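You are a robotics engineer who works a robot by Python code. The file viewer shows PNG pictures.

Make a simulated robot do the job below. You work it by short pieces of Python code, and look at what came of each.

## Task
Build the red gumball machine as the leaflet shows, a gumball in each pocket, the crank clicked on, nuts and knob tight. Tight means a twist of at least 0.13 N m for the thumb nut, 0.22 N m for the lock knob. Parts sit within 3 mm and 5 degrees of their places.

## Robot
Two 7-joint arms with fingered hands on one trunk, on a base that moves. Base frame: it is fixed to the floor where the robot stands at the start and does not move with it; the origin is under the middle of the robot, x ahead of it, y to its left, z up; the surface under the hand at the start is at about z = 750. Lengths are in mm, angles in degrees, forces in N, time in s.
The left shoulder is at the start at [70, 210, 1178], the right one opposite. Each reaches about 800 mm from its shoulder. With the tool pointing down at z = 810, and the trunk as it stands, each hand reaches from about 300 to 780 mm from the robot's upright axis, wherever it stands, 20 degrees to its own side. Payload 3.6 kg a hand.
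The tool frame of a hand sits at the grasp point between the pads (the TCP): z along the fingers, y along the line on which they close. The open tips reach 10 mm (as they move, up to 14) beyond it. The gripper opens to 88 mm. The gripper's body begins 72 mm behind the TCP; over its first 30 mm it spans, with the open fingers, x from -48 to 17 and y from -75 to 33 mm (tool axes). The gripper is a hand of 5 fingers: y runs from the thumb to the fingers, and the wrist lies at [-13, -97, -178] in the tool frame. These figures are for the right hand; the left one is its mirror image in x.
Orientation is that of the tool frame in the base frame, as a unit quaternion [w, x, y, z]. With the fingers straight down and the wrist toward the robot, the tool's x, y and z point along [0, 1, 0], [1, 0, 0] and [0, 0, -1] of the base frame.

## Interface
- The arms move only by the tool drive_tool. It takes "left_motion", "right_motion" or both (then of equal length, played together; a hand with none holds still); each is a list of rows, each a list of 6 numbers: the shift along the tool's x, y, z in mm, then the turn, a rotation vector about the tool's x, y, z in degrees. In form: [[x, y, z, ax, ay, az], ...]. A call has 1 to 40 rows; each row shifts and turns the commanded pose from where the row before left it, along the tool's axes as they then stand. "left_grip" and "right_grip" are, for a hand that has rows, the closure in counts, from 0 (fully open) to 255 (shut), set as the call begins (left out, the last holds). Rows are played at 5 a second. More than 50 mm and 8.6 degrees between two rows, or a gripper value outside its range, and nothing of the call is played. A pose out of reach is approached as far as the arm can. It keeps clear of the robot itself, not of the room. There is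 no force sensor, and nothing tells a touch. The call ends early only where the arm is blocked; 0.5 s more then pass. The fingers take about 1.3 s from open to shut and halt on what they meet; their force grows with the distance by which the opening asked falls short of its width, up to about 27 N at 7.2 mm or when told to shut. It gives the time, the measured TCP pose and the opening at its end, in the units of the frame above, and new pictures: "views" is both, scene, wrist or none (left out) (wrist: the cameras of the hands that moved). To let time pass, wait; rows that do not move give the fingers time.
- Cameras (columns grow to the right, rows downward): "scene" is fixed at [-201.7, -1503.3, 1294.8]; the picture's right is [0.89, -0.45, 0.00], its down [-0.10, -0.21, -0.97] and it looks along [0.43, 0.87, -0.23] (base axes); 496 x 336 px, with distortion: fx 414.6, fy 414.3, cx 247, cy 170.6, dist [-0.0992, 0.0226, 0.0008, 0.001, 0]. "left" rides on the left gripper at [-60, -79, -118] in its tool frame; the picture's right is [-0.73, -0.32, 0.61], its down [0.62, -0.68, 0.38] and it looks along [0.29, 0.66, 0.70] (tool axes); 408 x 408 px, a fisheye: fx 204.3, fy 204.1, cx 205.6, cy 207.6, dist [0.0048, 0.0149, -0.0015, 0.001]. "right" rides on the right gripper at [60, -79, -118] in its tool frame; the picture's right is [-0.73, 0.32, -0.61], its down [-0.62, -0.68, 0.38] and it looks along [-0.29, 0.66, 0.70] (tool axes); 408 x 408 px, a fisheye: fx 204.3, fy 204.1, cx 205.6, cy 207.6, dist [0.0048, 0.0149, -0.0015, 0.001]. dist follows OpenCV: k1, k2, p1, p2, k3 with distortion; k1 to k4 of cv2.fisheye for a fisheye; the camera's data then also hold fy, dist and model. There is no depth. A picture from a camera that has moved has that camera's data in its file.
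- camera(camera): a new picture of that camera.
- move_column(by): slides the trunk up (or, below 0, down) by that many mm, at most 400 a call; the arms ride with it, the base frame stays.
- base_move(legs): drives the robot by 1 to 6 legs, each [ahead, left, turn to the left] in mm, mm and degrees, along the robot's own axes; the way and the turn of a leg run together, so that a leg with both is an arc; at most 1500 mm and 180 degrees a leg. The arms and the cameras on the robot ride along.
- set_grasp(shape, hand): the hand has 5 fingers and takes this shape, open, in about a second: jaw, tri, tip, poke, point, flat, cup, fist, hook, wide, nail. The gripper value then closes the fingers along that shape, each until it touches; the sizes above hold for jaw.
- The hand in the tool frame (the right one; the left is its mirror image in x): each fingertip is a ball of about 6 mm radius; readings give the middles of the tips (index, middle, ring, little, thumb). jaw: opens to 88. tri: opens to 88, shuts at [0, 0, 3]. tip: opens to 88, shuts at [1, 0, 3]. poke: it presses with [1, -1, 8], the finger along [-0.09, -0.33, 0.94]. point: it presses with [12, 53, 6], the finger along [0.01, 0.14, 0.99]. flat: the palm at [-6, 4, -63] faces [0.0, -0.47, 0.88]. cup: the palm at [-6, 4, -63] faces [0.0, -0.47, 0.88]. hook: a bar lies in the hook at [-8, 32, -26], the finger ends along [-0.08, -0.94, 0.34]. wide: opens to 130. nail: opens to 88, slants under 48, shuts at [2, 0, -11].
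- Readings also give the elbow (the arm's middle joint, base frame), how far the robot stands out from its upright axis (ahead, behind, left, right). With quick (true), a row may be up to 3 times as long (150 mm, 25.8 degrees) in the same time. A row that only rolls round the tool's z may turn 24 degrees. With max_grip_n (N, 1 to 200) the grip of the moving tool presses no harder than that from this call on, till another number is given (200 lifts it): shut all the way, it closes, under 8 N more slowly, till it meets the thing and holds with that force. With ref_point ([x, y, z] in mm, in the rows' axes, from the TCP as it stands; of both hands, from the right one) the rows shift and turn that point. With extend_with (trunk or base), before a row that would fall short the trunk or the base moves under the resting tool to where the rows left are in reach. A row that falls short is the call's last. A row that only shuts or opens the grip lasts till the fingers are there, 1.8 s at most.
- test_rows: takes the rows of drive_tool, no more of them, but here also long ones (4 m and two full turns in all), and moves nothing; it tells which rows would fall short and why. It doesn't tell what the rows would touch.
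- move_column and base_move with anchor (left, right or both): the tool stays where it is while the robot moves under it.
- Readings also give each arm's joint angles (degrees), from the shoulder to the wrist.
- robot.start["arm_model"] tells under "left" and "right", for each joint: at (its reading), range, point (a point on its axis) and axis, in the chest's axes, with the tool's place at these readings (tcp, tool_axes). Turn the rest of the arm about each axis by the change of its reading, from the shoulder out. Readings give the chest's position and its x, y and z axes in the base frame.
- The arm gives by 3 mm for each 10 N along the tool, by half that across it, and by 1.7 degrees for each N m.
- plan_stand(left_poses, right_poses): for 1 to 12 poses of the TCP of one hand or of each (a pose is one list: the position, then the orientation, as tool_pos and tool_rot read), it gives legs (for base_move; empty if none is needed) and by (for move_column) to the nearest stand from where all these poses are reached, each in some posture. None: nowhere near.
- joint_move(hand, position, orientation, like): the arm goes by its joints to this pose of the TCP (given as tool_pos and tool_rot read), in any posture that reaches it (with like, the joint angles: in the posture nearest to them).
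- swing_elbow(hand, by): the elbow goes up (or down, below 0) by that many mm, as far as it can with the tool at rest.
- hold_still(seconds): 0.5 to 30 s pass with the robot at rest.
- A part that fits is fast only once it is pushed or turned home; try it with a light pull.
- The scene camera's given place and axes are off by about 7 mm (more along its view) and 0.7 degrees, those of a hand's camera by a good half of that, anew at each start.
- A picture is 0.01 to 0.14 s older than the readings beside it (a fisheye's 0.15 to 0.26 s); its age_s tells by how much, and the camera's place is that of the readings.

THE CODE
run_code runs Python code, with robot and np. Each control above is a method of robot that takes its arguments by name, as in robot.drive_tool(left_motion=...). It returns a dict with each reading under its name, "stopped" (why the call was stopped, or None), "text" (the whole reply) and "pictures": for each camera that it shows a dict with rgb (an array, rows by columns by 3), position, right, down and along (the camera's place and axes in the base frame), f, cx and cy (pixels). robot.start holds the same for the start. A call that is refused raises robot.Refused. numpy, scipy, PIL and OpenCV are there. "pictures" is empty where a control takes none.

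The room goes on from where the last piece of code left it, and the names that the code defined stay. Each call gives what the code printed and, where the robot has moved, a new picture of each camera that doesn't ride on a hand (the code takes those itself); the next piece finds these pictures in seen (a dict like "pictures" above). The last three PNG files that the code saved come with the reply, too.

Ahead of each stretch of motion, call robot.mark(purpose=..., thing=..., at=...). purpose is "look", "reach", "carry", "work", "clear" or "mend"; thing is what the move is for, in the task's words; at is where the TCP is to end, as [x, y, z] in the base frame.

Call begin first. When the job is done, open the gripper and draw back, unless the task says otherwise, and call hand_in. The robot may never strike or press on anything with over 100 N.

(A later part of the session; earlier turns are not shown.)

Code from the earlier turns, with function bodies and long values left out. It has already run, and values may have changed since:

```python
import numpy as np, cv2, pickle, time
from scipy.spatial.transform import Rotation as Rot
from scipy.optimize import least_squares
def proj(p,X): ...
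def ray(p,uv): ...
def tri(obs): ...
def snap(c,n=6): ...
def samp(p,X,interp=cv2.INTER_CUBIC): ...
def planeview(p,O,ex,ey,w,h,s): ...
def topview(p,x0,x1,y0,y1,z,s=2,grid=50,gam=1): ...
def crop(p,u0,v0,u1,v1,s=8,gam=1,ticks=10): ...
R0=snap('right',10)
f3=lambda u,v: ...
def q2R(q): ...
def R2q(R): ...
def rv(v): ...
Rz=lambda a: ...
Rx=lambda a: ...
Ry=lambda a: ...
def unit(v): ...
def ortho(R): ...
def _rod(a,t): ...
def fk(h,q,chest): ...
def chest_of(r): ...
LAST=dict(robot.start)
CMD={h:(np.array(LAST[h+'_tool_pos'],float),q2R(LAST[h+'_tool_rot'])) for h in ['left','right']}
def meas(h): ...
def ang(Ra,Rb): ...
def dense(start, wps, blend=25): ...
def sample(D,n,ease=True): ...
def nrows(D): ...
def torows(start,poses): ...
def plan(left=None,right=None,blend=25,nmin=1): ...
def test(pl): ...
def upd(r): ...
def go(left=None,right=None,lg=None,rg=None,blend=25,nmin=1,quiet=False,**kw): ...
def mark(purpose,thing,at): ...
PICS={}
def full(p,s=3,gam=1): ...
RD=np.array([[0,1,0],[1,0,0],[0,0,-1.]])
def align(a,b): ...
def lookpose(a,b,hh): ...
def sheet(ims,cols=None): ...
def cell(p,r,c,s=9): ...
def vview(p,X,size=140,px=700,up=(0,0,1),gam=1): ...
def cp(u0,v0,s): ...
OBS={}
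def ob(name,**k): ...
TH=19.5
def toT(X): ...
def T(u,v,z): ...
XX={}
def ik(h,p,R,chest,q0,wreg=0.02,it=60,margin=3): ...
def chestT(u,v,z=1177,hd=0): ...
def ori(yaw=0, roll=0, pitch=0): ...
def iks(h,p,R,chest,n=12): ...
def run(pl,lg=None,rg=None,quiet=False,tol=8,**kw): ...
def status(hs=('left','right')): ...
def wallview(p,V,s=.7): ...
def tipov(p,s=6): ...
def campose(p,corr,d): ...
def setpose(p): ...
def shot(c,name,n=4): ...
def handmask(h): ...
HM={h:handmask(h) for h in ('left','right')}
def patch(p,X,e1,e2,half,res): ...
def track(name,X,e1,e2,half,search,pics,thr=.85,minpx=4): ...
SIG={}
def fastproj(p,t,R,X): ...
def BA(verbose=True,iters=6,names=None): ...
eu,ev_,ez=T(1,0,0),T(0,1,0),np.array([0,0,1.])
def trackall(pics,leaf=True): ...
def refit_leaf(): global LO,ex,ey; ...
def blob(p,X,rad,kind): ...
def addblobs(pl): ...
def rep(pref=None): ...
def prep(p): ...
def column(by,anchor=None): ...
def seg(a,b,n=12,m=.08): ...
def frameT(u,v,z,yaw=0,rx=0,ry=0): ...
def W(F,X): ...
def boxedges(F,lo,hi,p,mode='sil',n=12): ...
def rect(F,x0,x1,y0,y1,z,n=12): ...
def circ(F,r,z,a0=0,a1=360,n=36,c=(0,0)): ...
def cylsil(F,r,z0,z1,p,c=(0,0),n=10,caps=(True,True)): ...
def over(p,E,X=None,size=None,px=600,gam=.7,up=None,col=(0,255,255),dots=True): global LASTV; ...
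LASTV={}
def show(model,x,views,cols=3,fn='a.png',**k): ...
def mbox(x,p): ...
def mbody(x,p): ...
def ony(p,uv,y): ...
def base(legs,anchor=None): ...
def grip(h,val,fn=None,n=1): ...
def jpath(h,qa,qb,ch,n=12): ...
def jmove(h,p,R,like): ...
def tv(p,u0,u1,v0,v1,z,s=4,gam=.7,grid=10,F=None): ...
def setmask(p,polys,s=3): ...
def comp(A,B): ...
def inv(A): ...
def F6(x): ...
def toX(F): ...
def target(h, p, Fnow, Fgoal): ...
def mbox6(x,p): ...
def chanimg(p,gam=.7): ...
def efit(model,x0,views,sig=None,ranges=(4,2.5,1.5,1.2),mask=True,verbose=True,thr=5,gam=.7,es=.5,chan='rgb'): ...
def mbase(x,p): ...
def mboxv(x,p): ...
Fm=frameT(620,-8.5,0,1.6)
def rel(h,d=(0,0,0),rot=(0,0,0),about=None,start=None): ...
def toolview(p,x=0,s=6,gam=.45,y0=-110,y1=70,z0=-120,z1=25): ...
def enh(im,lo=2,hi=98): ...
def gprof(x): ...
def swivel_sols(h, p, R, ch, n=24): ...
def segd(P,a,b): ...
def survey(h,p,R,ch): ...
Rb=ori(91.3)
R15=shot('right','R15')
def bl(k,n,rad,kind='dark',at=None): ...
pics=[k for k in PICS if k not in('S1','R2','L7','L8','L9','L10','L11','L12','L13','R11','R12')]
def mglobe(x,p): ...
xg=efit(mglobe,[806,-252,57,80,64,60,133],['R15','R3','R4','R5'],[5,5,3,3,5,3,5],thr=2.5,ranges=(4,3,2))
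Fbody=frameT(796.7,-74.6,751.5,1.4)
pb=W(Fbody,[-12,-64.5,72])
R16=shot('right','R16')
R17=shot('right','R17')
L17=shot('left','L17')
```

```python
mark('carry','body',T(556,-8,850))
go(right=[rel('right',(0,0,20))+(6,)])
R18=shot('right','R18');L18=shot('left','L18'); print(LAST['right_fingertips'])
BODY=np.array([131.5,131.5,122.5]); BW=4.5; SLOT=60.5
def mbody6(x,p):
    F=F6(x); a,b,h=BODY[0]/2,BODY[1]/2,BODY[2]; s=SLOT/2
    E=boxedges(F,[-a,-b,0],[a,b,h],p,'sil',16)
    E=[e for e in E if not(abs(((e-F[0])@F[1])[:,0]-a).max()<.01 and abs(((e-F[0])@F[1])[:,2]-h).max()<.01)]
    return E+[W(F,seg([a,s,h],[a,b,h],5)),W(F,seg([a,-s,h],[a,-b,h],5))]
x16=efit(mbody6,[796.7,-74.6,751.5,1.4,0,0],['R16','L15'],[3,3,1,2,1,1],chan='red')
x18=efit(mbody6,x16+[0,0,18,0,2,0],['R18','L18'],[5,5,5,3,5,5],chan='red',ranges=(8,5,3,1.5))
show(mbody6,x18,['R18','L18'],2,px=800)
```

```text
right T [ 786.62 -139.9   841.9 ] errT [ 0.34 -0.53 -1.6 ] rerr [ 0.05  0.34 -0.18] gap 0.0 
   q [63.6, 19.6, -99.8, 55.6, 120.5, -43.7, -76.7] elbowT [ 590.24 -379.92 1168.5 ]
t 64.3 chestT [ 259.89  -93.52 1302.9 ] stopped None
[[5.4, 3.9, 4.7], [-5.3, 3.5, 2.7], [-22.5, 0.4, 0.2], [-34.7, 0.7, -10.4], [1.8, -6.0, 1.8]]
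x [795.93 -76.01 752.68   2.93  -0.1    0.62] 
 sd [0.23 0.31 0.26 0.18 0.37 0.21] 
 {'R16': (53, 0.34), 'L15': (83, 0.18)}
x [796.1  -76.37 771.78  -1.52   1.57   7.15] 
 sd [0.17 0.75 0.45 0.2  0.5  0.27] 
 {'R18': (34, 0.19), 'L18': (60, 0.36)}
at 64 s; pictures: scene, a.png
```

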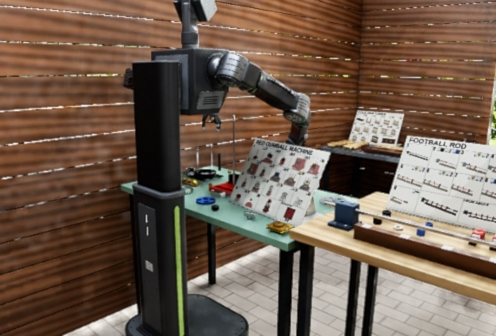

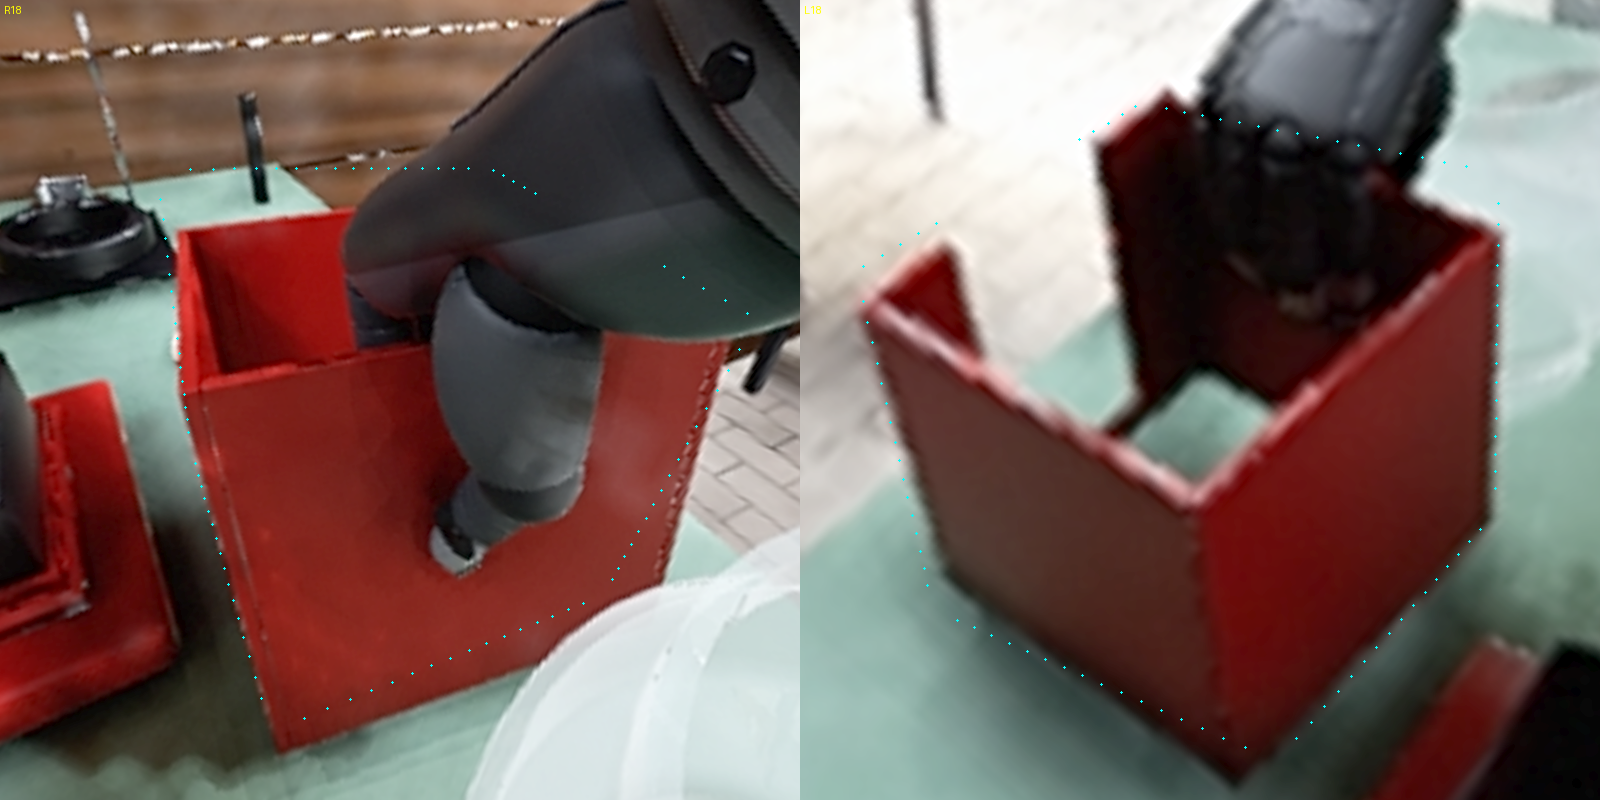

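```python
def pfit(obs,x0,sig=None,verbose=True):
    # obs: (picture name, pixel, model point) or (picture name, pixel, (A,B)) for a point on a model line
    x0=np.array(x0,float); sig=np.array(sig if sig is not None else [30]*6,float)
    def r(x):
        F=F6(x); out=[]
        for n,uv,M in obs:
            M=np.array(M,float); p=PICS[n]
            if M.ndim==1: out+=list(proj(p,W(F,M))-uv)
            else:
                A,B=W(F,M); nn=unit(np.cross(A-p['position'],B-p['position'])); out.append(ray(p,uv)@nn*p['f'])
        return np.array(out)
    s=least_squares(lambda x:np.r_[r(x)/.5,(x-x0)/sig],x0,loss='soft_l1',f_scale=2)
    if verbose: print('x',s.x,'sd',np.sqrt(np.diag(np.linalg.inv(s.jac.T@s.jac))),'\n res',np.round(r(s.x),1))
    return s.x
a_,h_=65.75,122.5
V=LASTV
x18=pfit([('R18',V['R18'](183,392),(-a_,-a_,h_)),('R18',V['R18'](178,233),(-a_,a_,h_)),('R18',V['R18'](277,752),(-a_,-a_,0)),
 ('L18',V['L18'](395,505),(-a_,a_,h_)),('L18',V['L18'](700,232),(-a_,-a_,h_)),('L18',V['L18'](368,90),(a_,-a_,h_)),('L18',V['L18'](62,310),(a_,a_,h_)),('L18',V['L18'](440,785),(-a_,a_,0)),('L18',V['L18'](690,520),(-a_,-a_,0)),('L18',V['L18'](140,570),(a_,a_,0))],x18)
print(toT(W(F6(x18),[(-a_,-a_,0),(-a_,a_,0),(a_,a_,0),(a_,-a_,0)])))
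G=comp(inv(R18['toolb']),F6(x18)); print('top edge in tool',W(G,[(-30,-a_+2,h_),(0,-a_+2,h_),(30,-a_+2,h_)]))
```

```text
x [803.9  -88.89 763.01  -8.26  -8.31   1.51] sd [0.47 0.58 0.4  0.22 0.21 0.24] 
 res [-0.1 -0.  -0.   0.5  0.6 -0.   0.2 -0.   0.3 -0.9 -0.4 -0.1 -1.2 -0.1  0.2  0.3  0.5 -0.6  1.4  0.4]
[[ 729.52 -143.79  773.01]
 [ 748.15  -15.05  753.71]
 [ 878.28  -33.99  753.02]
 [ 859.64 -162.72  772.32]]
top edge in tool [[ 19.26  10.1  -51.43]
 [-10.34   5.2  -51.49]
 [-39.94   0.3  -51.54]]
at 64 s; pictures: none, as the robot has not moved
```

```python
p0,R0_=CMD['right']
go(right=[(p0+T(0,14,22),ori(96,0,-4),6),(p0+T(0,24,55),ori(99,0,-12),7)])
R19=shot('right','R19');L19=shot('left','L19'); print(LAST['right_fingertips'])
sheet([over('R19',[],T(795,-60,850),260,800),over('L19',[],T(795,-60,850),260,800)]).save('a.png')
```

```text
right T [ 787.75 -114.84  896.4 ] errT [ 1.47  0.53 -2.1 ] rerr [ 0.07  0.06 -0.34] gap 0.0 
   q [63.4, 21.0, -91.3, 56.3, 129.3, -53.1, -89.2] elbowT [ 590.27 -388.52 1173.3 ]
t 67.4 chestT [ 260.83  -93.85 1304.6 ] stopped None
[[6.3, 3.7, 4.5], [-9.4, 2.7, 3.3], [-22.5, 0.4, 0.2], [-34.9, 1.7, -10.9], [2.5, -6.6, 2.0]]
at 67 s; pictures: scene, a.png
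```

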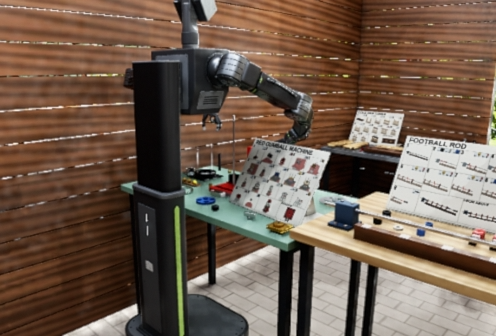

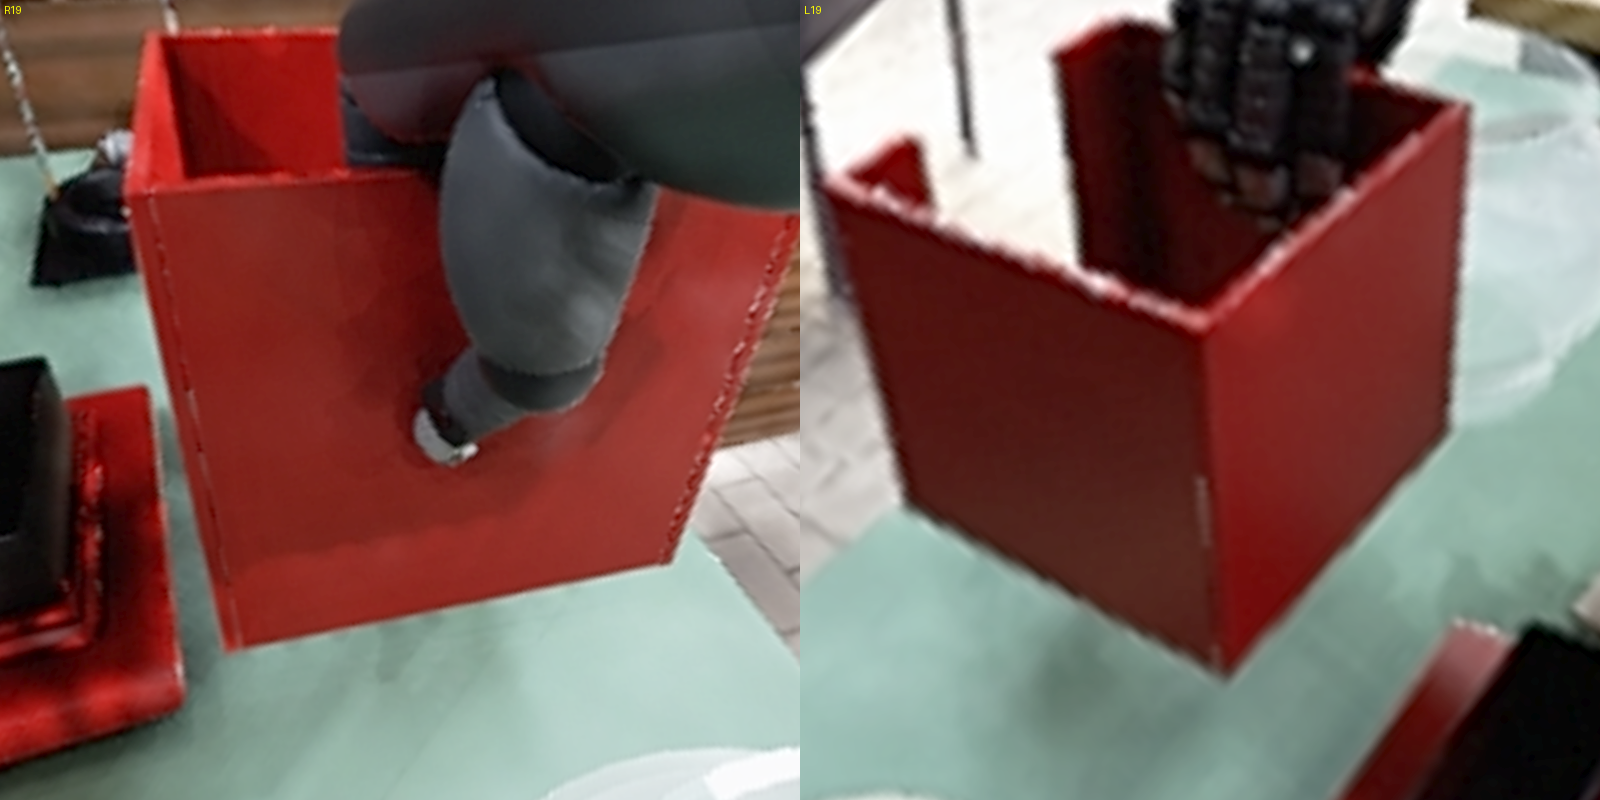

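```python
x19=pfit([('R19',V['R19'](123,193),(-a_,-a_,h_)),('R19',V['R19'](146,32),(-a_,a_,h_)),('R19',V['R19'](224,652),(-a_,-a_,0)),('R19',V['R19'](672,563),(a_,-a_,0)),
 ('L19',V['L19'](408,328),(-a_,a_,h_)),('L19',V['L19'](672,103),(-a_,-a_,h_)),('L19',V['L19'](318,17),(a_,-a_,h_)),('L19',V['L19'](22,182),(a_,a_,h_)),('L19',V['L19'](425,682),(-a_,a_,0)),('L19',V['L19'](653,430),(-a_,-a_,0)),('L19',V['L19'](105,503),(a_,a_,0))],x18)
G=comp(inv(R19['toolb']),F6(x19)); print('top edge in tool',W(G,[(-30,-a_+2,h_),(0,-a_+2,h_),(30,-a_+2,h_)]))
def toolfor(G,F): return comp(F,inv(G))
def eul(R): 
    Q=RD.T@Rz(-TH)@R; e=Rot.from_matrix(Q).as_euler('ZYX',degrees=True); return np.array([-e[0],e[1],e[2]])
for F in (frameT(800,-60,1135,0),frameT(620,-8.5,1135,-88.4),frameT(620,-8.5,778,-88.4)):
    t=toolfor(G,F); print(toT(t[0]),eul(t[1]))
```

```text
x [798.11 -56.33 822.34  -2.89  -2.56   1.95] sd [0.37 0.52 0.34 0.22 0.22 0.17] 
 res [ 0.4  0.4 -0.5  2.   0.9 -0.4  0.3 -0.7  0.   0.   1.1 -0.6  0.5 -1.5  0.4 -0.9  0.2 -0.8  0.5 -0.1  0.5 -0.1]
top edge in tool [[ 18.22  14.94 -50.34]
 [-11.16   8.87 -50.7 ]
 [-40.54   2.8  -51.05]]
[ 790.27 -121.73 1205.78] [101.48  -2.25 -14.29]
[ 558.03   -0.49 1205.78] [ 13.08  -2.25 -14.29]
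[558.03  -0.49 848.78] [ 13.08  -2.25 -14.29]
at 67 s; pictures: none, as the robot has not moved
```

```python
Gb=G
def partpath(G,frames,sp=30): return [toolfor(G,frameT(*f[:4]))+((f[4] if len(f)>4 else sp),) for f in frames]
wp=partpath(Gb,[(798,-56,880,0,20),(798,-50,1035,-5,28)])
survey('right',*toolfor(Gb,frameT(770,-8.5,1135,-88.4)),chestT(260,-93,1400))
survey('right',*toolfor(Gb,frameT(620,-8.5,778,-88.4)),chestT(110,-93,1200))
pl=plan(right=wp); test(pl); run(pl)
column(97)
wp=partpath(Gb,[(798-28*t,-50+41.5*t,1135,-5-83.4*t,22) for t in np.linspace(.2,1,5)])
pl=plan(right=wp); test(pl)
```

```text
dist 367 wrist [ 575.  -38. 1355.]
  ph 15 [ 140.  -20. -136.  116.   55.  -45.  142.] elbow [ 525. -184. 1604.] margin 3 j2 leaf 360 rod 250
  ph 30 [ 131.  -11. -130.  116.   54.  -56.  132.] elbow [ 565. -225. 1580.] margin 12 j2 leaf 360 rod 250
  ph 45 [ 121.   -4. -123.  116.   51.  -66.  123.] elbow [ 598. -262. 1543.] margin 15 j6 leaf 360 rod 250
  ph 60 [ 110.    2. -115.  116.   46.  -76.  114.] elbow [ 621. -292. 1494.] margin 5 j6 leaf 360 rod 250
dist 416 wrist [425. -38. 998.]
  ph 30 [ 107.  -23. -146.  103.   36.  -60.  147.] elbow [ 450. -171. 1257.] margin 0 j2 leaf 193 rod 197
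  ph 45 [  99.  -14. -139.  103.   32.  -67.  136.] elbow [ 471. -214. 1227.] margin 8 j3 leaf 193 rod 196
  ph 60 [  91.   -6. -131.  103.   27.  -73.  125.] elbow [ 482. -254. 1188.] margin 8 j6 leaf 188 rod 196
  ph 75 [  82.    1. -121.  103.   21.  -78.  114.] elbow [ 480. -287. 1142.] margin 3 j6 leaf 181 rod 197
  ph 150 [ 26.   5. -66. 103. -16. -81.  54.] elbow [ 326. -305.  929.] margin 0 j6 leaf 187 rod 197
  ph 165 [ 16.  -1. -56. 103. -23. -77.  43.] elbow [ 280. -277.  910.] margin 4 j6 leaf 192 rod 197
  ph 180 [  7.  -8. -47. 103. -29. -71.  31.] elbow [ 237. -242.  904.] margin 10 j6 leaf 193 rod 197
10 rows: every row is in reach
right fingertips at the last pose, as now bent (base frame): [[768.0, 159.0, 1102.0], [783.0, 164.0, 1103.0], [796.0, 168.0, 1106.0], [807.0, 172.0, 1117.0], [777.0, 151.0, 1101.0]]
right T [ 784.02 -109.49 1105.3 ] errT [ 1.1   1.15 -0.48] rerr [-0.14  0.39 -0.13] gap 0.0 
   q [83.9, 33.9, -89.4, 84.2, 127.7, -53.6, -62.7] elbowT [ 593.33 -451.45 1274.9 ]
t 70.1 chestT [ 260.77  -94.04 1304.6 ] stopped None
left T [ 681.56  214.7  1115.3 ] errT [0. 0. 0.] rerr [0. 0. 0.] gap 58.2 
   q [31.9, 83.5, -48.3, 114.4, 99.0, -45.1, -35.7] elbowT [ 373.71  418.14 1360.9 ]
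right T [ 785.27 -110.46 1200.8 ] errT [0. 0. 0.] rerr [0. 0. 0.] gap 0.0 
   q [85.0, 33.9, -91.2, 84.1, 129.3, -52.9, -63.6] elbowT [ 594.28 -453.59 1374.4 ]
t 72.0 chestT [ 260.37  -93.05 1402.1 ] stopped None
17 rows: every row is in reach
right fingertips at the last pose, as now bent (base frame): [[667.0, 242.0, 1204.0], [674.0, 230.0, 1205.0], [680.0, 217.0, 1208.0], [685.0, 208.0, 1220.0], [660.0, 233.0, 1203.0]]
at 72 s; pictures: scene
```

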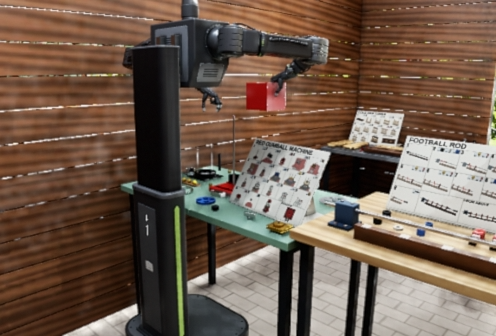

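```python
run(pl)
R20=shot('right','R20')
base([[-150,0,0]])
R21=shot('right','R21');L21=shot('left','L21');S21=shot('scene','S21')
Fn=comp(R21['toolb'],Gb); print(toX(Fn))
rod=[seg(T(620.5,-8.5,790),T(620.5,-8.5,1112),30,0)]
sheet([over(k,mbody6(toX(Fn),PICS[k])+rod,T(620,-8,1150),330,600) for k in ('R21','L21','S21')]).save('a.png')
```

```text
right T [ 707.27   -1.48 1207.2 ] errT [-0.75 -0.98  1.42] rerr [0.59 0.18 0.01] gap 0.0 
   q [104.2, 5.5, -110.0, 117.1, 42.8, -80.6, 109.6] elbowT [ 628.   -308.63 1466.7 ]
t 76.1 chestT [ 260.29  -92.39 1400.  ] stopped None
left T [ 534.4   216.74 1114.9 ] errT [0. 0. 0.] rerr [0. 0. 0.] gap 58.2 
   q [31.9, 83.3, -48.2, 114.4, 98.8, -45.4, -35.4] elbowT [ 223.89  418.04 1363.2 ]
right T [ 559.64    0.73 1205.5 ] errT [0. 0. 0.] rerr [0. 0. 0.] gap 0.0 
   q [104.2, 5.1, -110.0, 116.9, 42.9, -81.0, 109.4] elbowT [ 481.92 -306.23 1468.  ]
t 78.3 chestT [ 114.    -92.67 1400.5 ] stopped None
[485.0, 267.0, 582.0, 279.0] [131.8, -54.5, 19.4]
[ 622.02   -6.72 1134.75  -88.27    0.16    0.04]
at 78 s; pictures: scene, a.png
```

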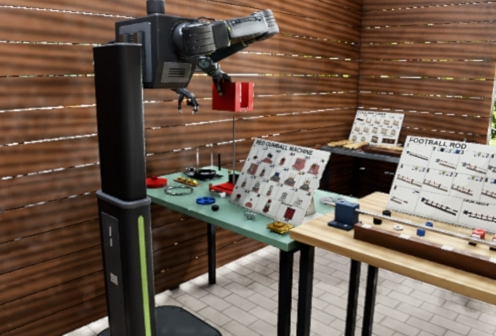

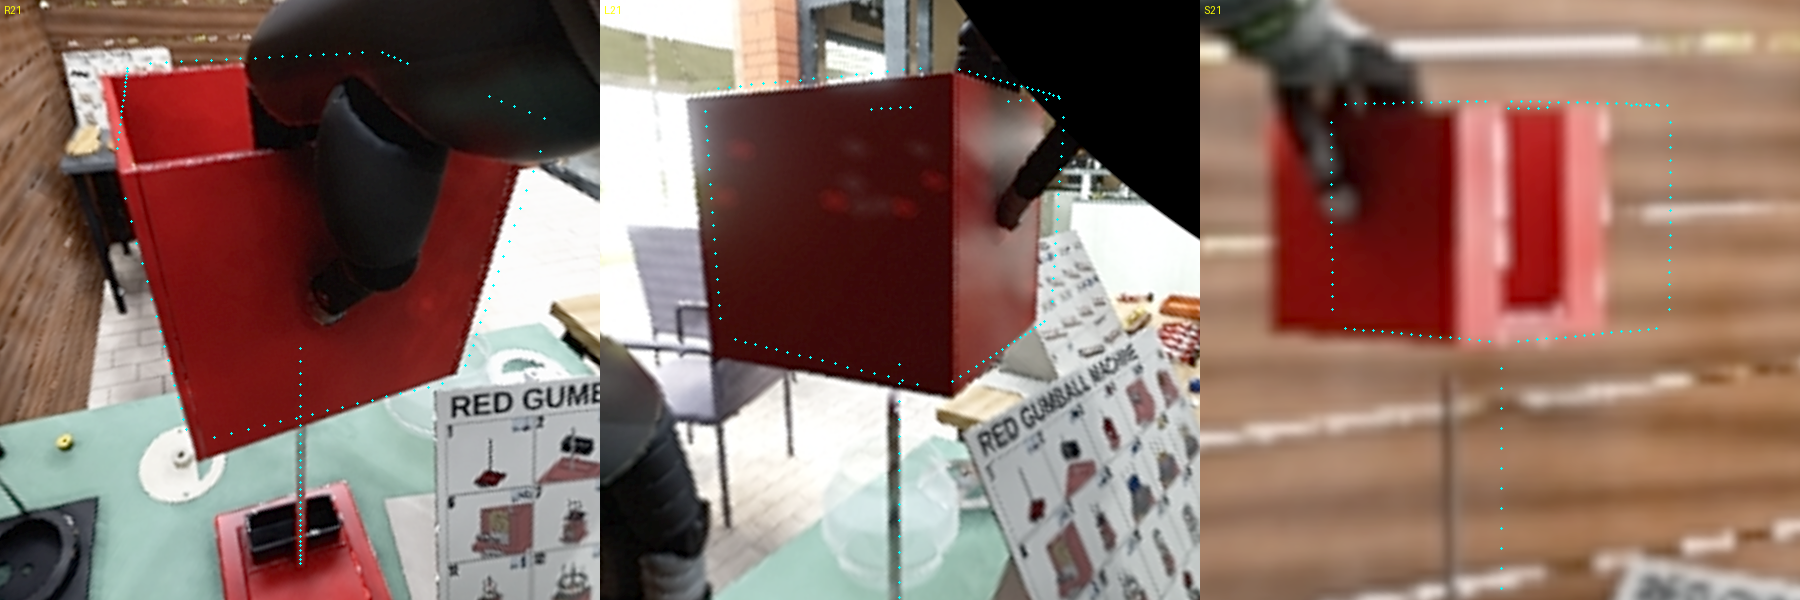

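```python
x21=pfit([('R21',V['R21'](120,167),(-a_,-a_,h_)) if False else ('R21',V['R21'](120,167),(-a_,-a_,h_)),('R21',V['R21'](102,76),(-a_,a_,h_)),('R21',V['R21'](199,462),(-a_,-a_,0)),('R21',V['R21'](457,375),(a_,-a_,0)),
 ('L21',V['L21'](355,71),(-a_,-a_,h_)),('L21',V['L21'](87,97),(-a_,a_,h_)),('L21',V['L21'](352,397),(-a_,-a_,0)),('L21',V['L21'](112,356),(-a_,a_,0)),('L21',V['L21'](434,320),(a_,-a_,0))],toX(Fn))
Gb=comp(inv(R21['toolb']),F6(x21)); print('top edge in tool',W(Gb,[(-30,-a_+2,h_),(0,-a_+2,h_),(30,-a_+2,h_)]),LAST['right_fingertips'])
t=toolfor(Gb,frameT(620.5,-8.5,778,-88.4)); print(toT(t[0]),eul(t[1]))
def mrod(x,p):
    F=frameT(x[0],x[1],785,0,x[2],x[3]); return cylsil(F,x[4],70,290,p,n=30,caps=(False,False))
xr=efit(mrod,[621,-8.5,0,0,4],['L0','R0','R1','R15','L15','L10','L11','L14'],[3,3,1,1,1],mask=False)
print('rod top',toT(tri([(L21,V['L21'](292,392)),(R0,f3(473,68))])[0]))
```

```text
x [ 621.85   -0.05 1131.27  -82.21    0.46    1.8 ] sd [0.48 0.43 0.33 0.26 0.19 0.2 ] 
 res [-0.6  1.2 -0.6  0.7  0.5 -3.2  0.  -2.5 -0.7 -0.5  0.2  0.1  0.2 -1.3 -0.6 -0.2  1.2 -1.2]
top edge in tool [[ 17.09  15.34 -48.77]
 [-12.74  12.23 -48.06]
 [-42.57   9.12 -47.35]] [[5.4, 2.6, 4.0], [-8.8, 2.9, 3.7], [-22.5, 2.4, 0.9], [-35.5, 3.8, -11.3], [0.0, -7.3, 2.3]]
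[556.97  -0.01 850.34] [  6.95  -2.95 -15.93]
x [621.12  -7.33   0.11   0.27   3.9 ] 
 sd [0.16 0.2  0.07 0.06 0.03] 
 {'L0': (60, 0.2), 'R0': (60, 0.46), 'R1': (58, 0.17), 'R15': (31, 1.02), 'L15': (60, 0.29), 'L10': (17, 0.26), 'L11': (12, 0.41), 'L14': (33, 0.14)}
rod top [ 624.54   -5.85 1102.46]
at 78 s; pictures: none, as the robot has not moved
```

```python
column(-200)
wp=partpath(Gb,[(620.5,-8.5,880,-88.4,20),(620.5,-8.5,836,-88.4,14)])
pl=plan(right=wp); test(pl); run(pl)
R22=shot('right','R22');L22=shot('left','L22')
Fn=comp(R22['toolb'],Gb)
sheet([over(k,mbody6(toX(Fn),PICS[k]),T(620,-8,860),280,850) for k in ('R22','L22')]).save('a.png')
```

```text
left T [533.01 214.9  916.3 ] errT [0. 0. 0.] rerr [0. 0. 0.] gap 58.2 
   q [30.8, 83.0, -47.0, 114.3, 98.4, -45.5, -35.3] elbowT [ 226.29  416.13 1164.4 ]
right T [ 558.54    0.91 1006.7 ] errT [0. 0. 0.] rerr [0. 0. 0.] gap 0.0 
   q [103.9, 5.1, -110.0, 116.8, 42.5, -81.1, 109.4] elbowT [ 479.38 -306.5  1266.  ]
t 81.4 chestT [ 110.46  -92.79 1202.  ] stopped None
7 rows: every row is in reach
right fingertips at the last pose, as now bent (base frame): [[525.0, 191.0, 906.0], [532.0, 178.0, 907.0], [536.0, 165.0, 910.0], [541.0, 154.0, 921.0], [518.0, 183.0, 904.0]]
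right T [555.32   1.09 908.  ] errT [-1.65  1.1  -0.34] rerr [-0.12  0.26  0.04] gap 0.0 
   q [98.8, -6.2, -125.2, 109.1, 36.8, -81.0, 126.3] elbowT [ 476.58 -246.42 1228.5 ]
t 83.4 chestT [ 111.13  -92.71 1199.8 ] stopped None
at 83 s; pictures: scene, a.png
```

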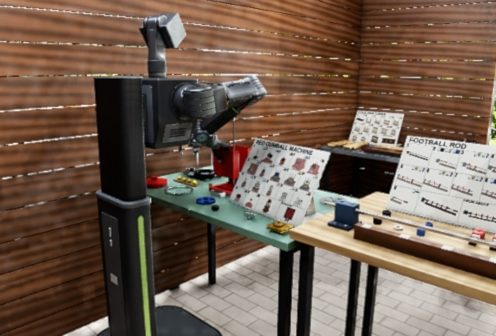

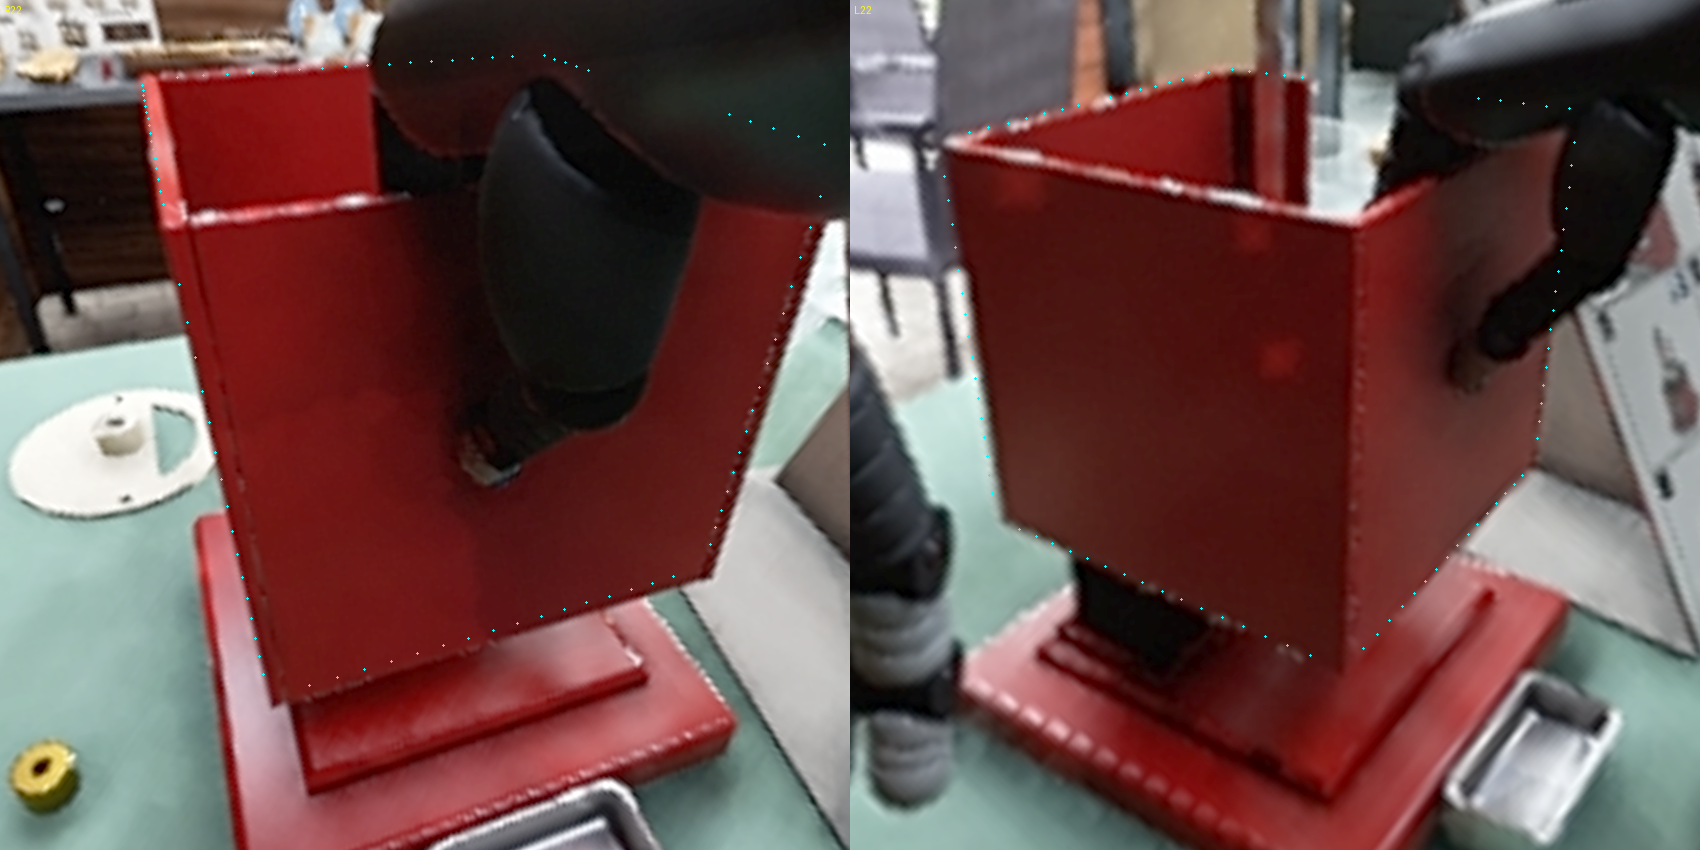

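```python
x22=pfit([('R22',V['R22'](165,226),(-a_,-a_,h_)),('R22',V['R22'](141,75),(-a_,a_,h_)),('R22',V['R22'](274,708),(-a_,-a_,0)),('R22',V['R22'](713,577),(a_,-a_,0)),
 ('L22',V['L22'](508,227),(-a_,-a_,h_)),('L22',V['L22'](94,145),(-a_,a_,h_)),('L22',V['L22'](494,674),(-a_,-a_,0)),('L22',V['L22'](152,521),(-a_,a_,0)),('L22',V['L22'](686,467),(a_,-a_,0)),('L22',V['L22'](378,69),(a_,a_,h_))],toX(Fn))
for nm,o in dict(NLtop=[(R22,V['R22'](305,772)),(L22,V['L22'](477,783))],NLbot=[(R22,V['R22'](312,795)),(L22,V['L22'](479,803))],NRtop=[(R22,V['R22'](645,668)),(L22,V['L22'](643,590))],baseNR=[(R22,V['R22'](737,718)),(L22,V['L22'](720,600))]).items():
    X,e=tri(o); print(nm,toT(X),e)
sheet([tv(k,-90,90,-90,90,z,4.5,.6,10,Fm) for k,z in (('L14',784),('L15',784),('R15',784),('R22',784))],2).save('a.png')
```

```text
x [617.62  -8.53 834.83 -88.79  -0.23   0.46] sd [0.46 0.43 0.35 0.24 0.17 0.19] 
 res [-0.5  0.2 -1.1  1.3  0.4 -1.9  0.  -1.6 -0.1 -1.1 -0.3 -0.1  0.5 -0.6 -0.   0.1  0.2 -0.9  0.5 -0.3]
NLtop [559.34  50.13 784.38] [0.17, 0.12]
NLbot [558.05  49.24 774.98] [1.06, 0.78]
NRtop [563.42 -72.11 778.13] [0.2, 0.14]
baseNR [541.55 -97.57 767.44] [0.09, 0.06]
at 83 s; pictures: a.png
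```

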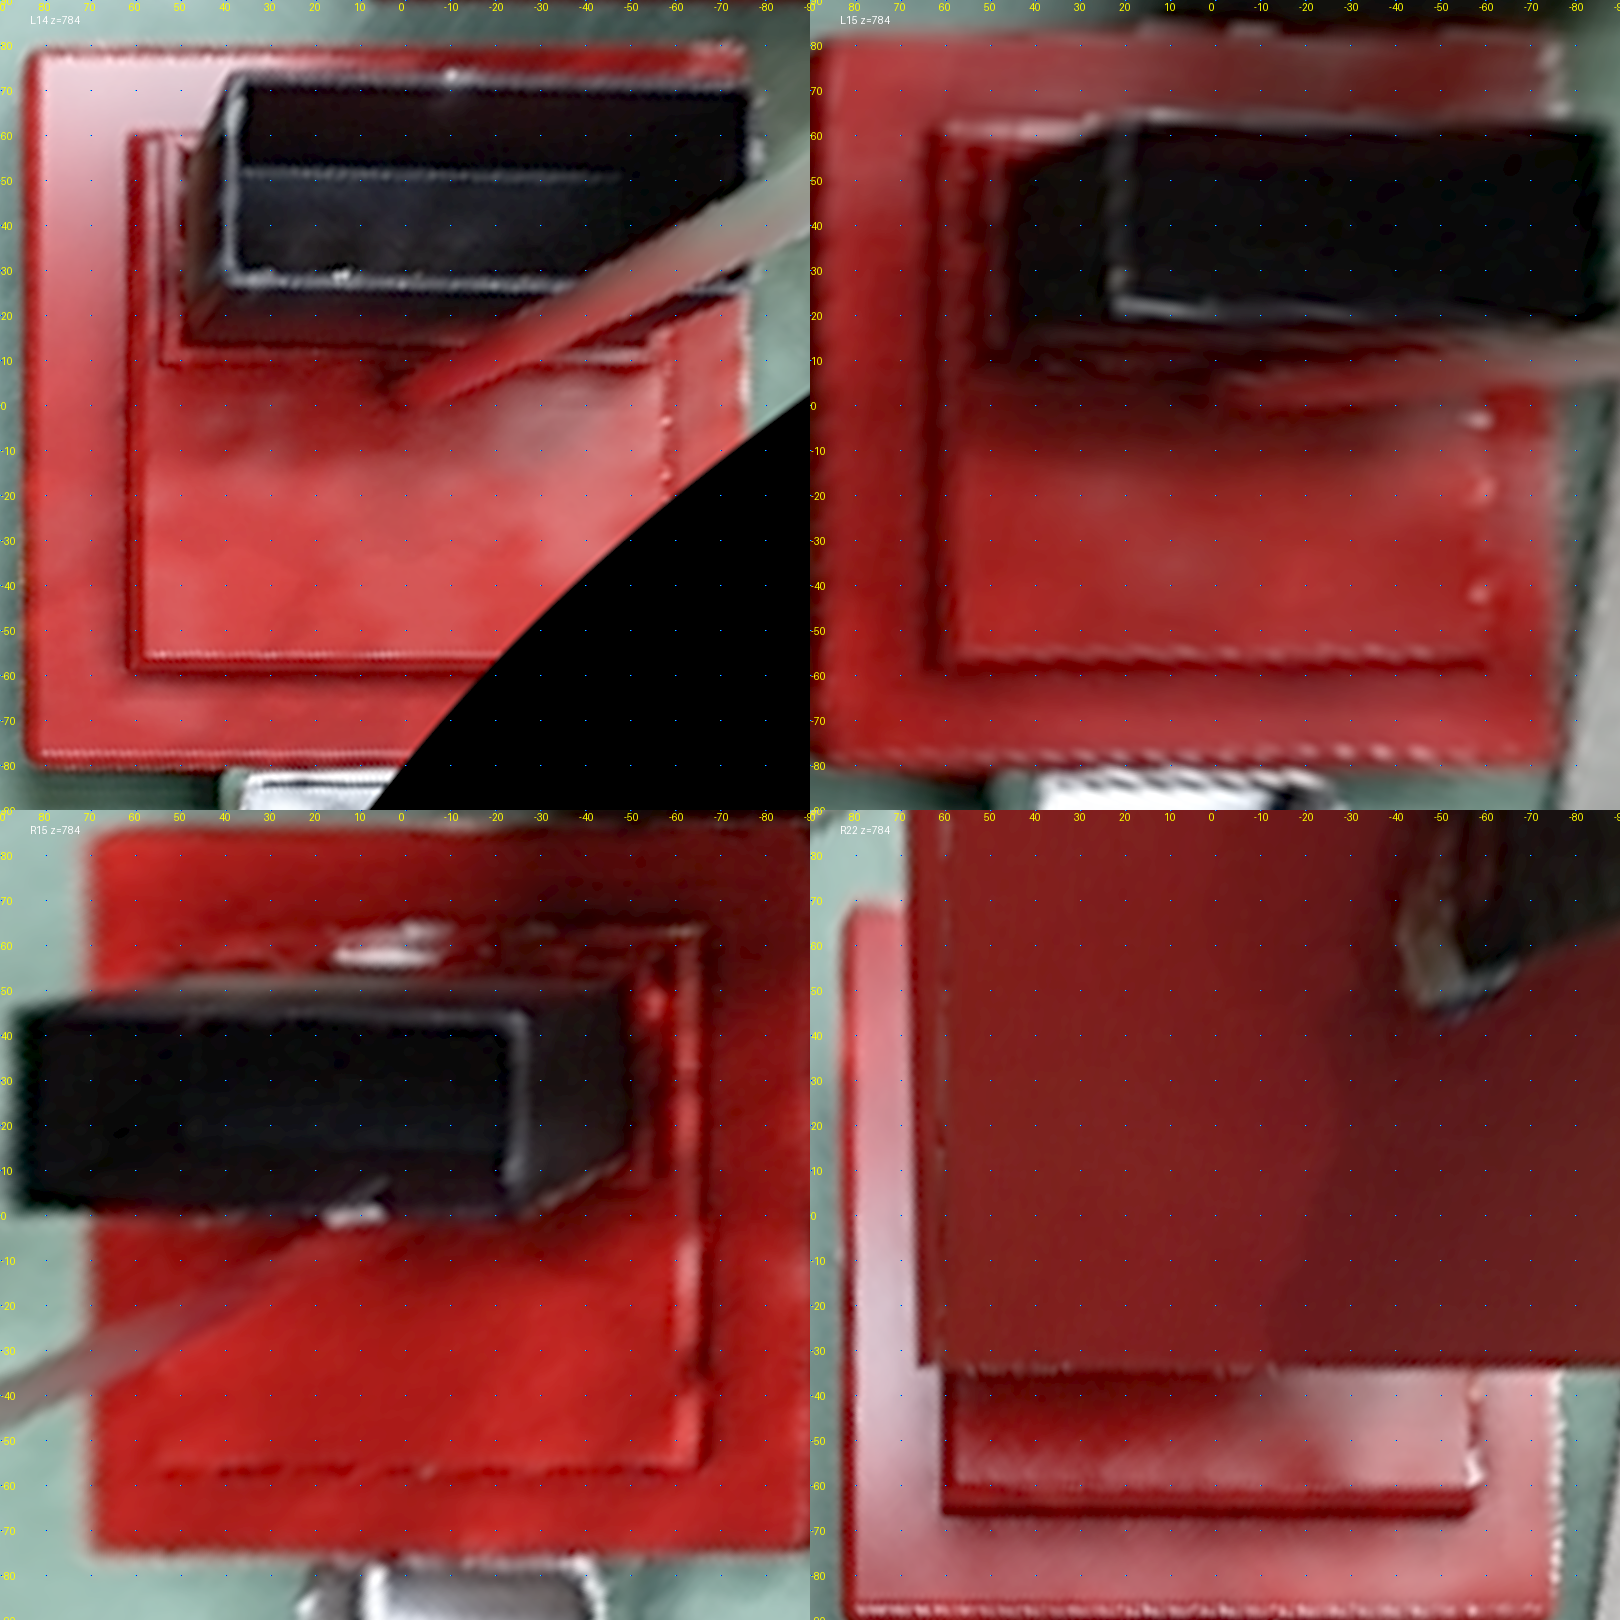

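```python
Fn=F6(x22); MC=(621.4,-8.5); MY=1.6
t1=target('right',R22,Fn,frameT(*MC,828,MY-90)); t2=target('right',R22,Fn,frameT(*MC,786,MY-90)); t3=target('right',R22,Fn,frameT(*MC,775,MY-90))
go(right=[t1+(6,),t2+(11,),t3+(4,)])
R23=shot('right','R23');L23=shot('left','L23')
Fs=frameT(*MC,774,MY-90)
sheet([over(k,mbody6(toX(Fs),PICS[k]),T(620,-8,830),250,850) for k in ('R23','L23')]).save('a.png')
```

```text
right T [560.26  -1.72 849.3 ] errT [ 0.17 -1.02  1.25] rerr [-0.12  0.21 -0.06] gap 0.0 
   q [88.8, -6.3, -128.7, 102.7, 27.9, -80.7, 126.4] elbowT [ 477.86 -249.1  1173.2 ]
t 85.5 chestT [ 110.72  -90.87 1198.5 ] stopped None
at 86 s; pictures: scene, a.png
```

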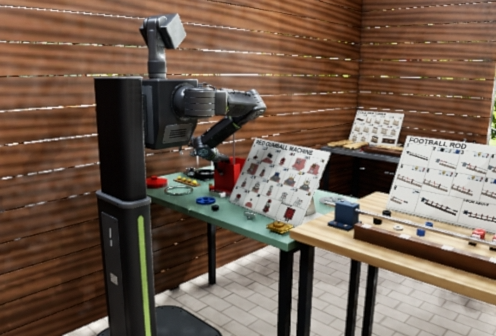

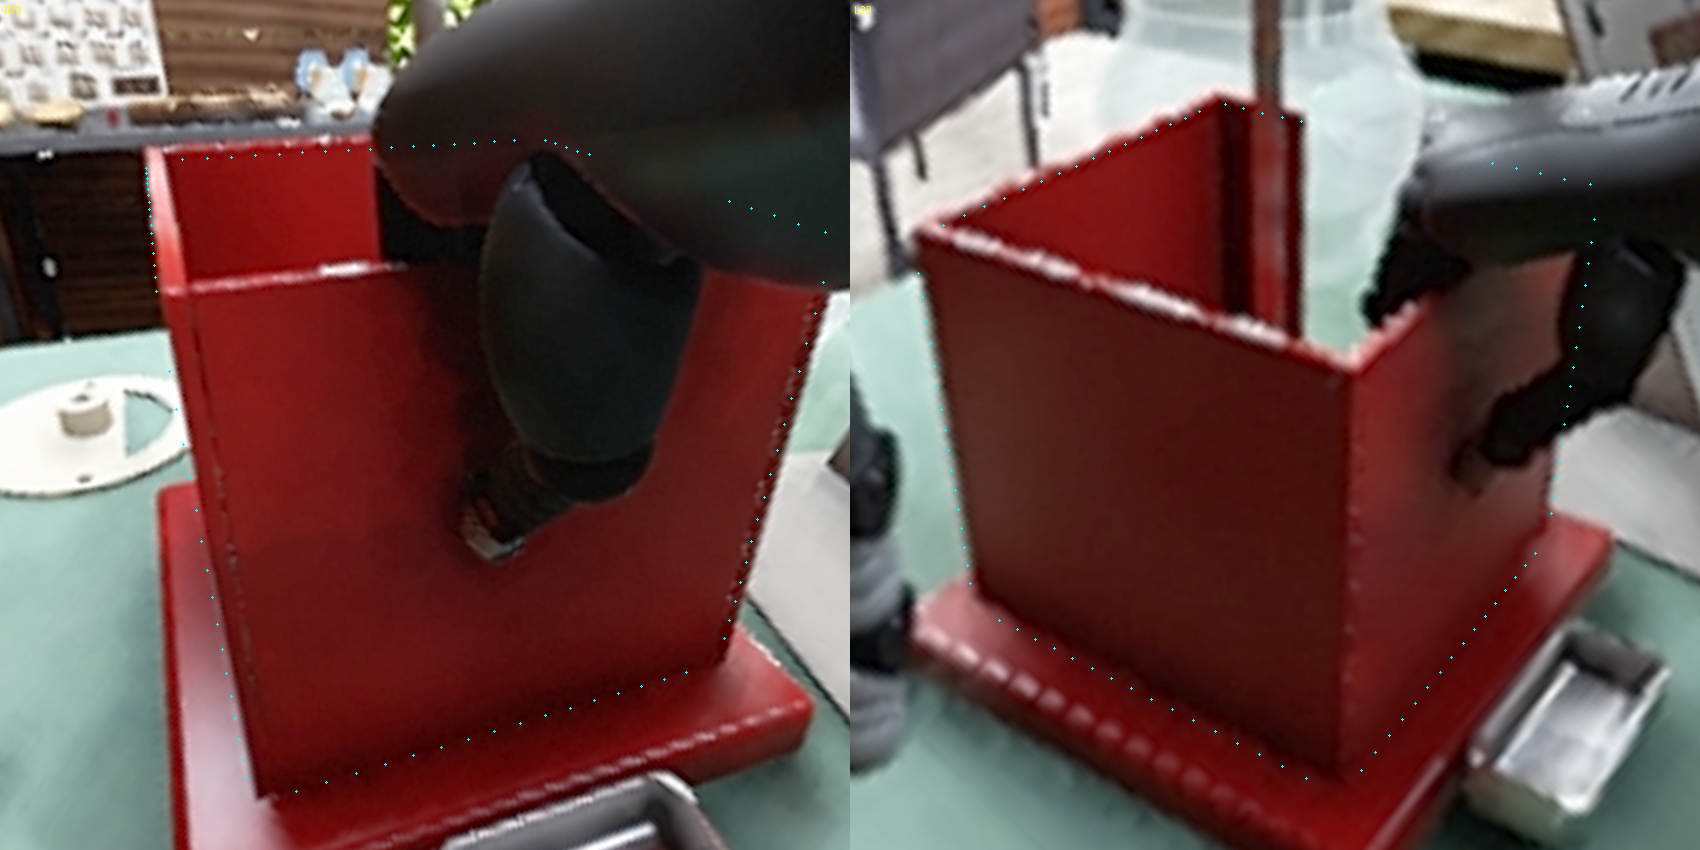

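```python
mark('clear','body',T(480,-255,890))
grip('right',185)
go(right=[rel('right',(0,0,70))+(18,)])
R24=shot('right','R24');L24=shot('left','L24')
ch=chest_of(LAST)
survey('left',T(558,-17,853),ori(-5,2,-15),ch)
survey('left',T(630,55,905),ori(-95,2,-15),ch)
survey('right',T(485,-255,890),ori(25,0,12),ch)
x24=efit(mbody6,[621,-8.5,778,-88.4,0,0],['R24','L24'],[3,3,3,2,2,2],chan='red')
sheet([over(k,mbody6(x24,PICS[k]),T(620,-8,830),250,850) for k in ('R24','L24')]).save('a.png')
```

```text
right gap 24.4 [[5.1, 17.8, 2.8], [-9.0, 17.9, 3.7], [-23.3, 18.3, 0.3], [-36.7, 19.9, -10.2], [-0.1, -18.8, 2.2]] T [558.93  -0.4  847.9 ] t 86.9 None
right T [558.58  -1.97 918.2 ] errT [-1.51 -1.28  0.15] rerr [-0.1   0.37 -0.05] gap 24.8 
   q [99.8, -5.1, -124.2, 109.9, 36.8, -80.9, 125.4] elbowT [ 480.62 -253.58 1237.5 ]
t 88.4 chestT [ 111.4   -91.33 1199.4 ] stopped None
dist 333 wrist [ 420.    3. 1000.]
  ph 60 [  93.   23. -137.  124.   12.  -78.  127.] elbow [ 470.  218. 1192.] margin 3 j6 leaf 219 rod 198
  ph 75 [  82.   31. -124.  124.    8.  -80.  114.] elbow [ 449.  257. 1143.] margin 1 j6 leaf 219 rod 200
  ph 120 [ 35.  38. -73. 124.  -6. -81.  73.] elbow [335. 283. 991.] margin 0 j6 leaf 219 rod 201
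  ph 135 [ 21.  32. -57. 124. -10. -79.  59.] elbow [290. 261. 950.] margin 2 j6 leaf 219 rod 201
  ph 150 [  9.  24. -44. 124. -14. -76.  46.] elbow [246. 224. 918.] margin 5 j6 leaf 219 rod 201
  ph 165 [  1.  14. -34. 124. -17. -73.  32.] elbow [207. 176. 898.] margin 8 j6 leaf 219 rod 201
  ph 180 [ -6.   3. -25. 124. -19. -69.  18.] elbow [174. 120. 891.] margin 12 j6 leaf 219 rod 201
dist 499 wrist [ 650.  193. 1052.]
  ph 75 [  84.   46. -108.   79.  148.  -53.  -94.] elbow [ 410.  319. 1165.] margin 16 j5 leaf 323 rod 204
  ph 90 [ 70.  47. -86.  79. 132. -59. -85.] elbow [ 396.  322. 1123.] margin 22 j6 leaf 323 rod 204
  ph 105 [ 57.  45. -65.  79. 118. -67. -79.] elbow [ 385.  315. 1081.] margin 14 j6 leaf 323 rod 204
  ph 120 [ 47.  39. -46.  79. 105. -76. -75.] elbow [ 375.  296. 1043.] margin 5 j6 leaf 323 rod 204
dist 284 wrist [ 438. -291. 1084.]
  ph 60 [ 111.   49. -142.  135.   44.  -46.   79.] elbow [ 388. -523. 1256.] margin 5 j3 leaf 189 rod 336
  ph 75 [  94.   58. -122.  135.   46.  -56.   66.] elbow [ 364. -550. 1198.] margin 9 j4 leaf 189 rod 336
  ph 90 [ 68.  62. -92. 135.  47. -67.  55.] elbow [ 336. -561. 1135.] margin 9 j4 leaf 189 rod 336
  ph 105 [ 41.  59. -62. 135.  45. -77.  45.] elbow [ 308. -553. 1073.] margin 4 j6 leaf 189 rod 336
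x [621.65  -7.88 776.58 -87.18   0.11  -0.75] 
 sd [0.64 0.62 0.42 0.24 0.3  0.38] 
 {'R24': (27, 0.17), 'L24': (68, 0.25)}
at 88 s; pictures: scene, a.png
```

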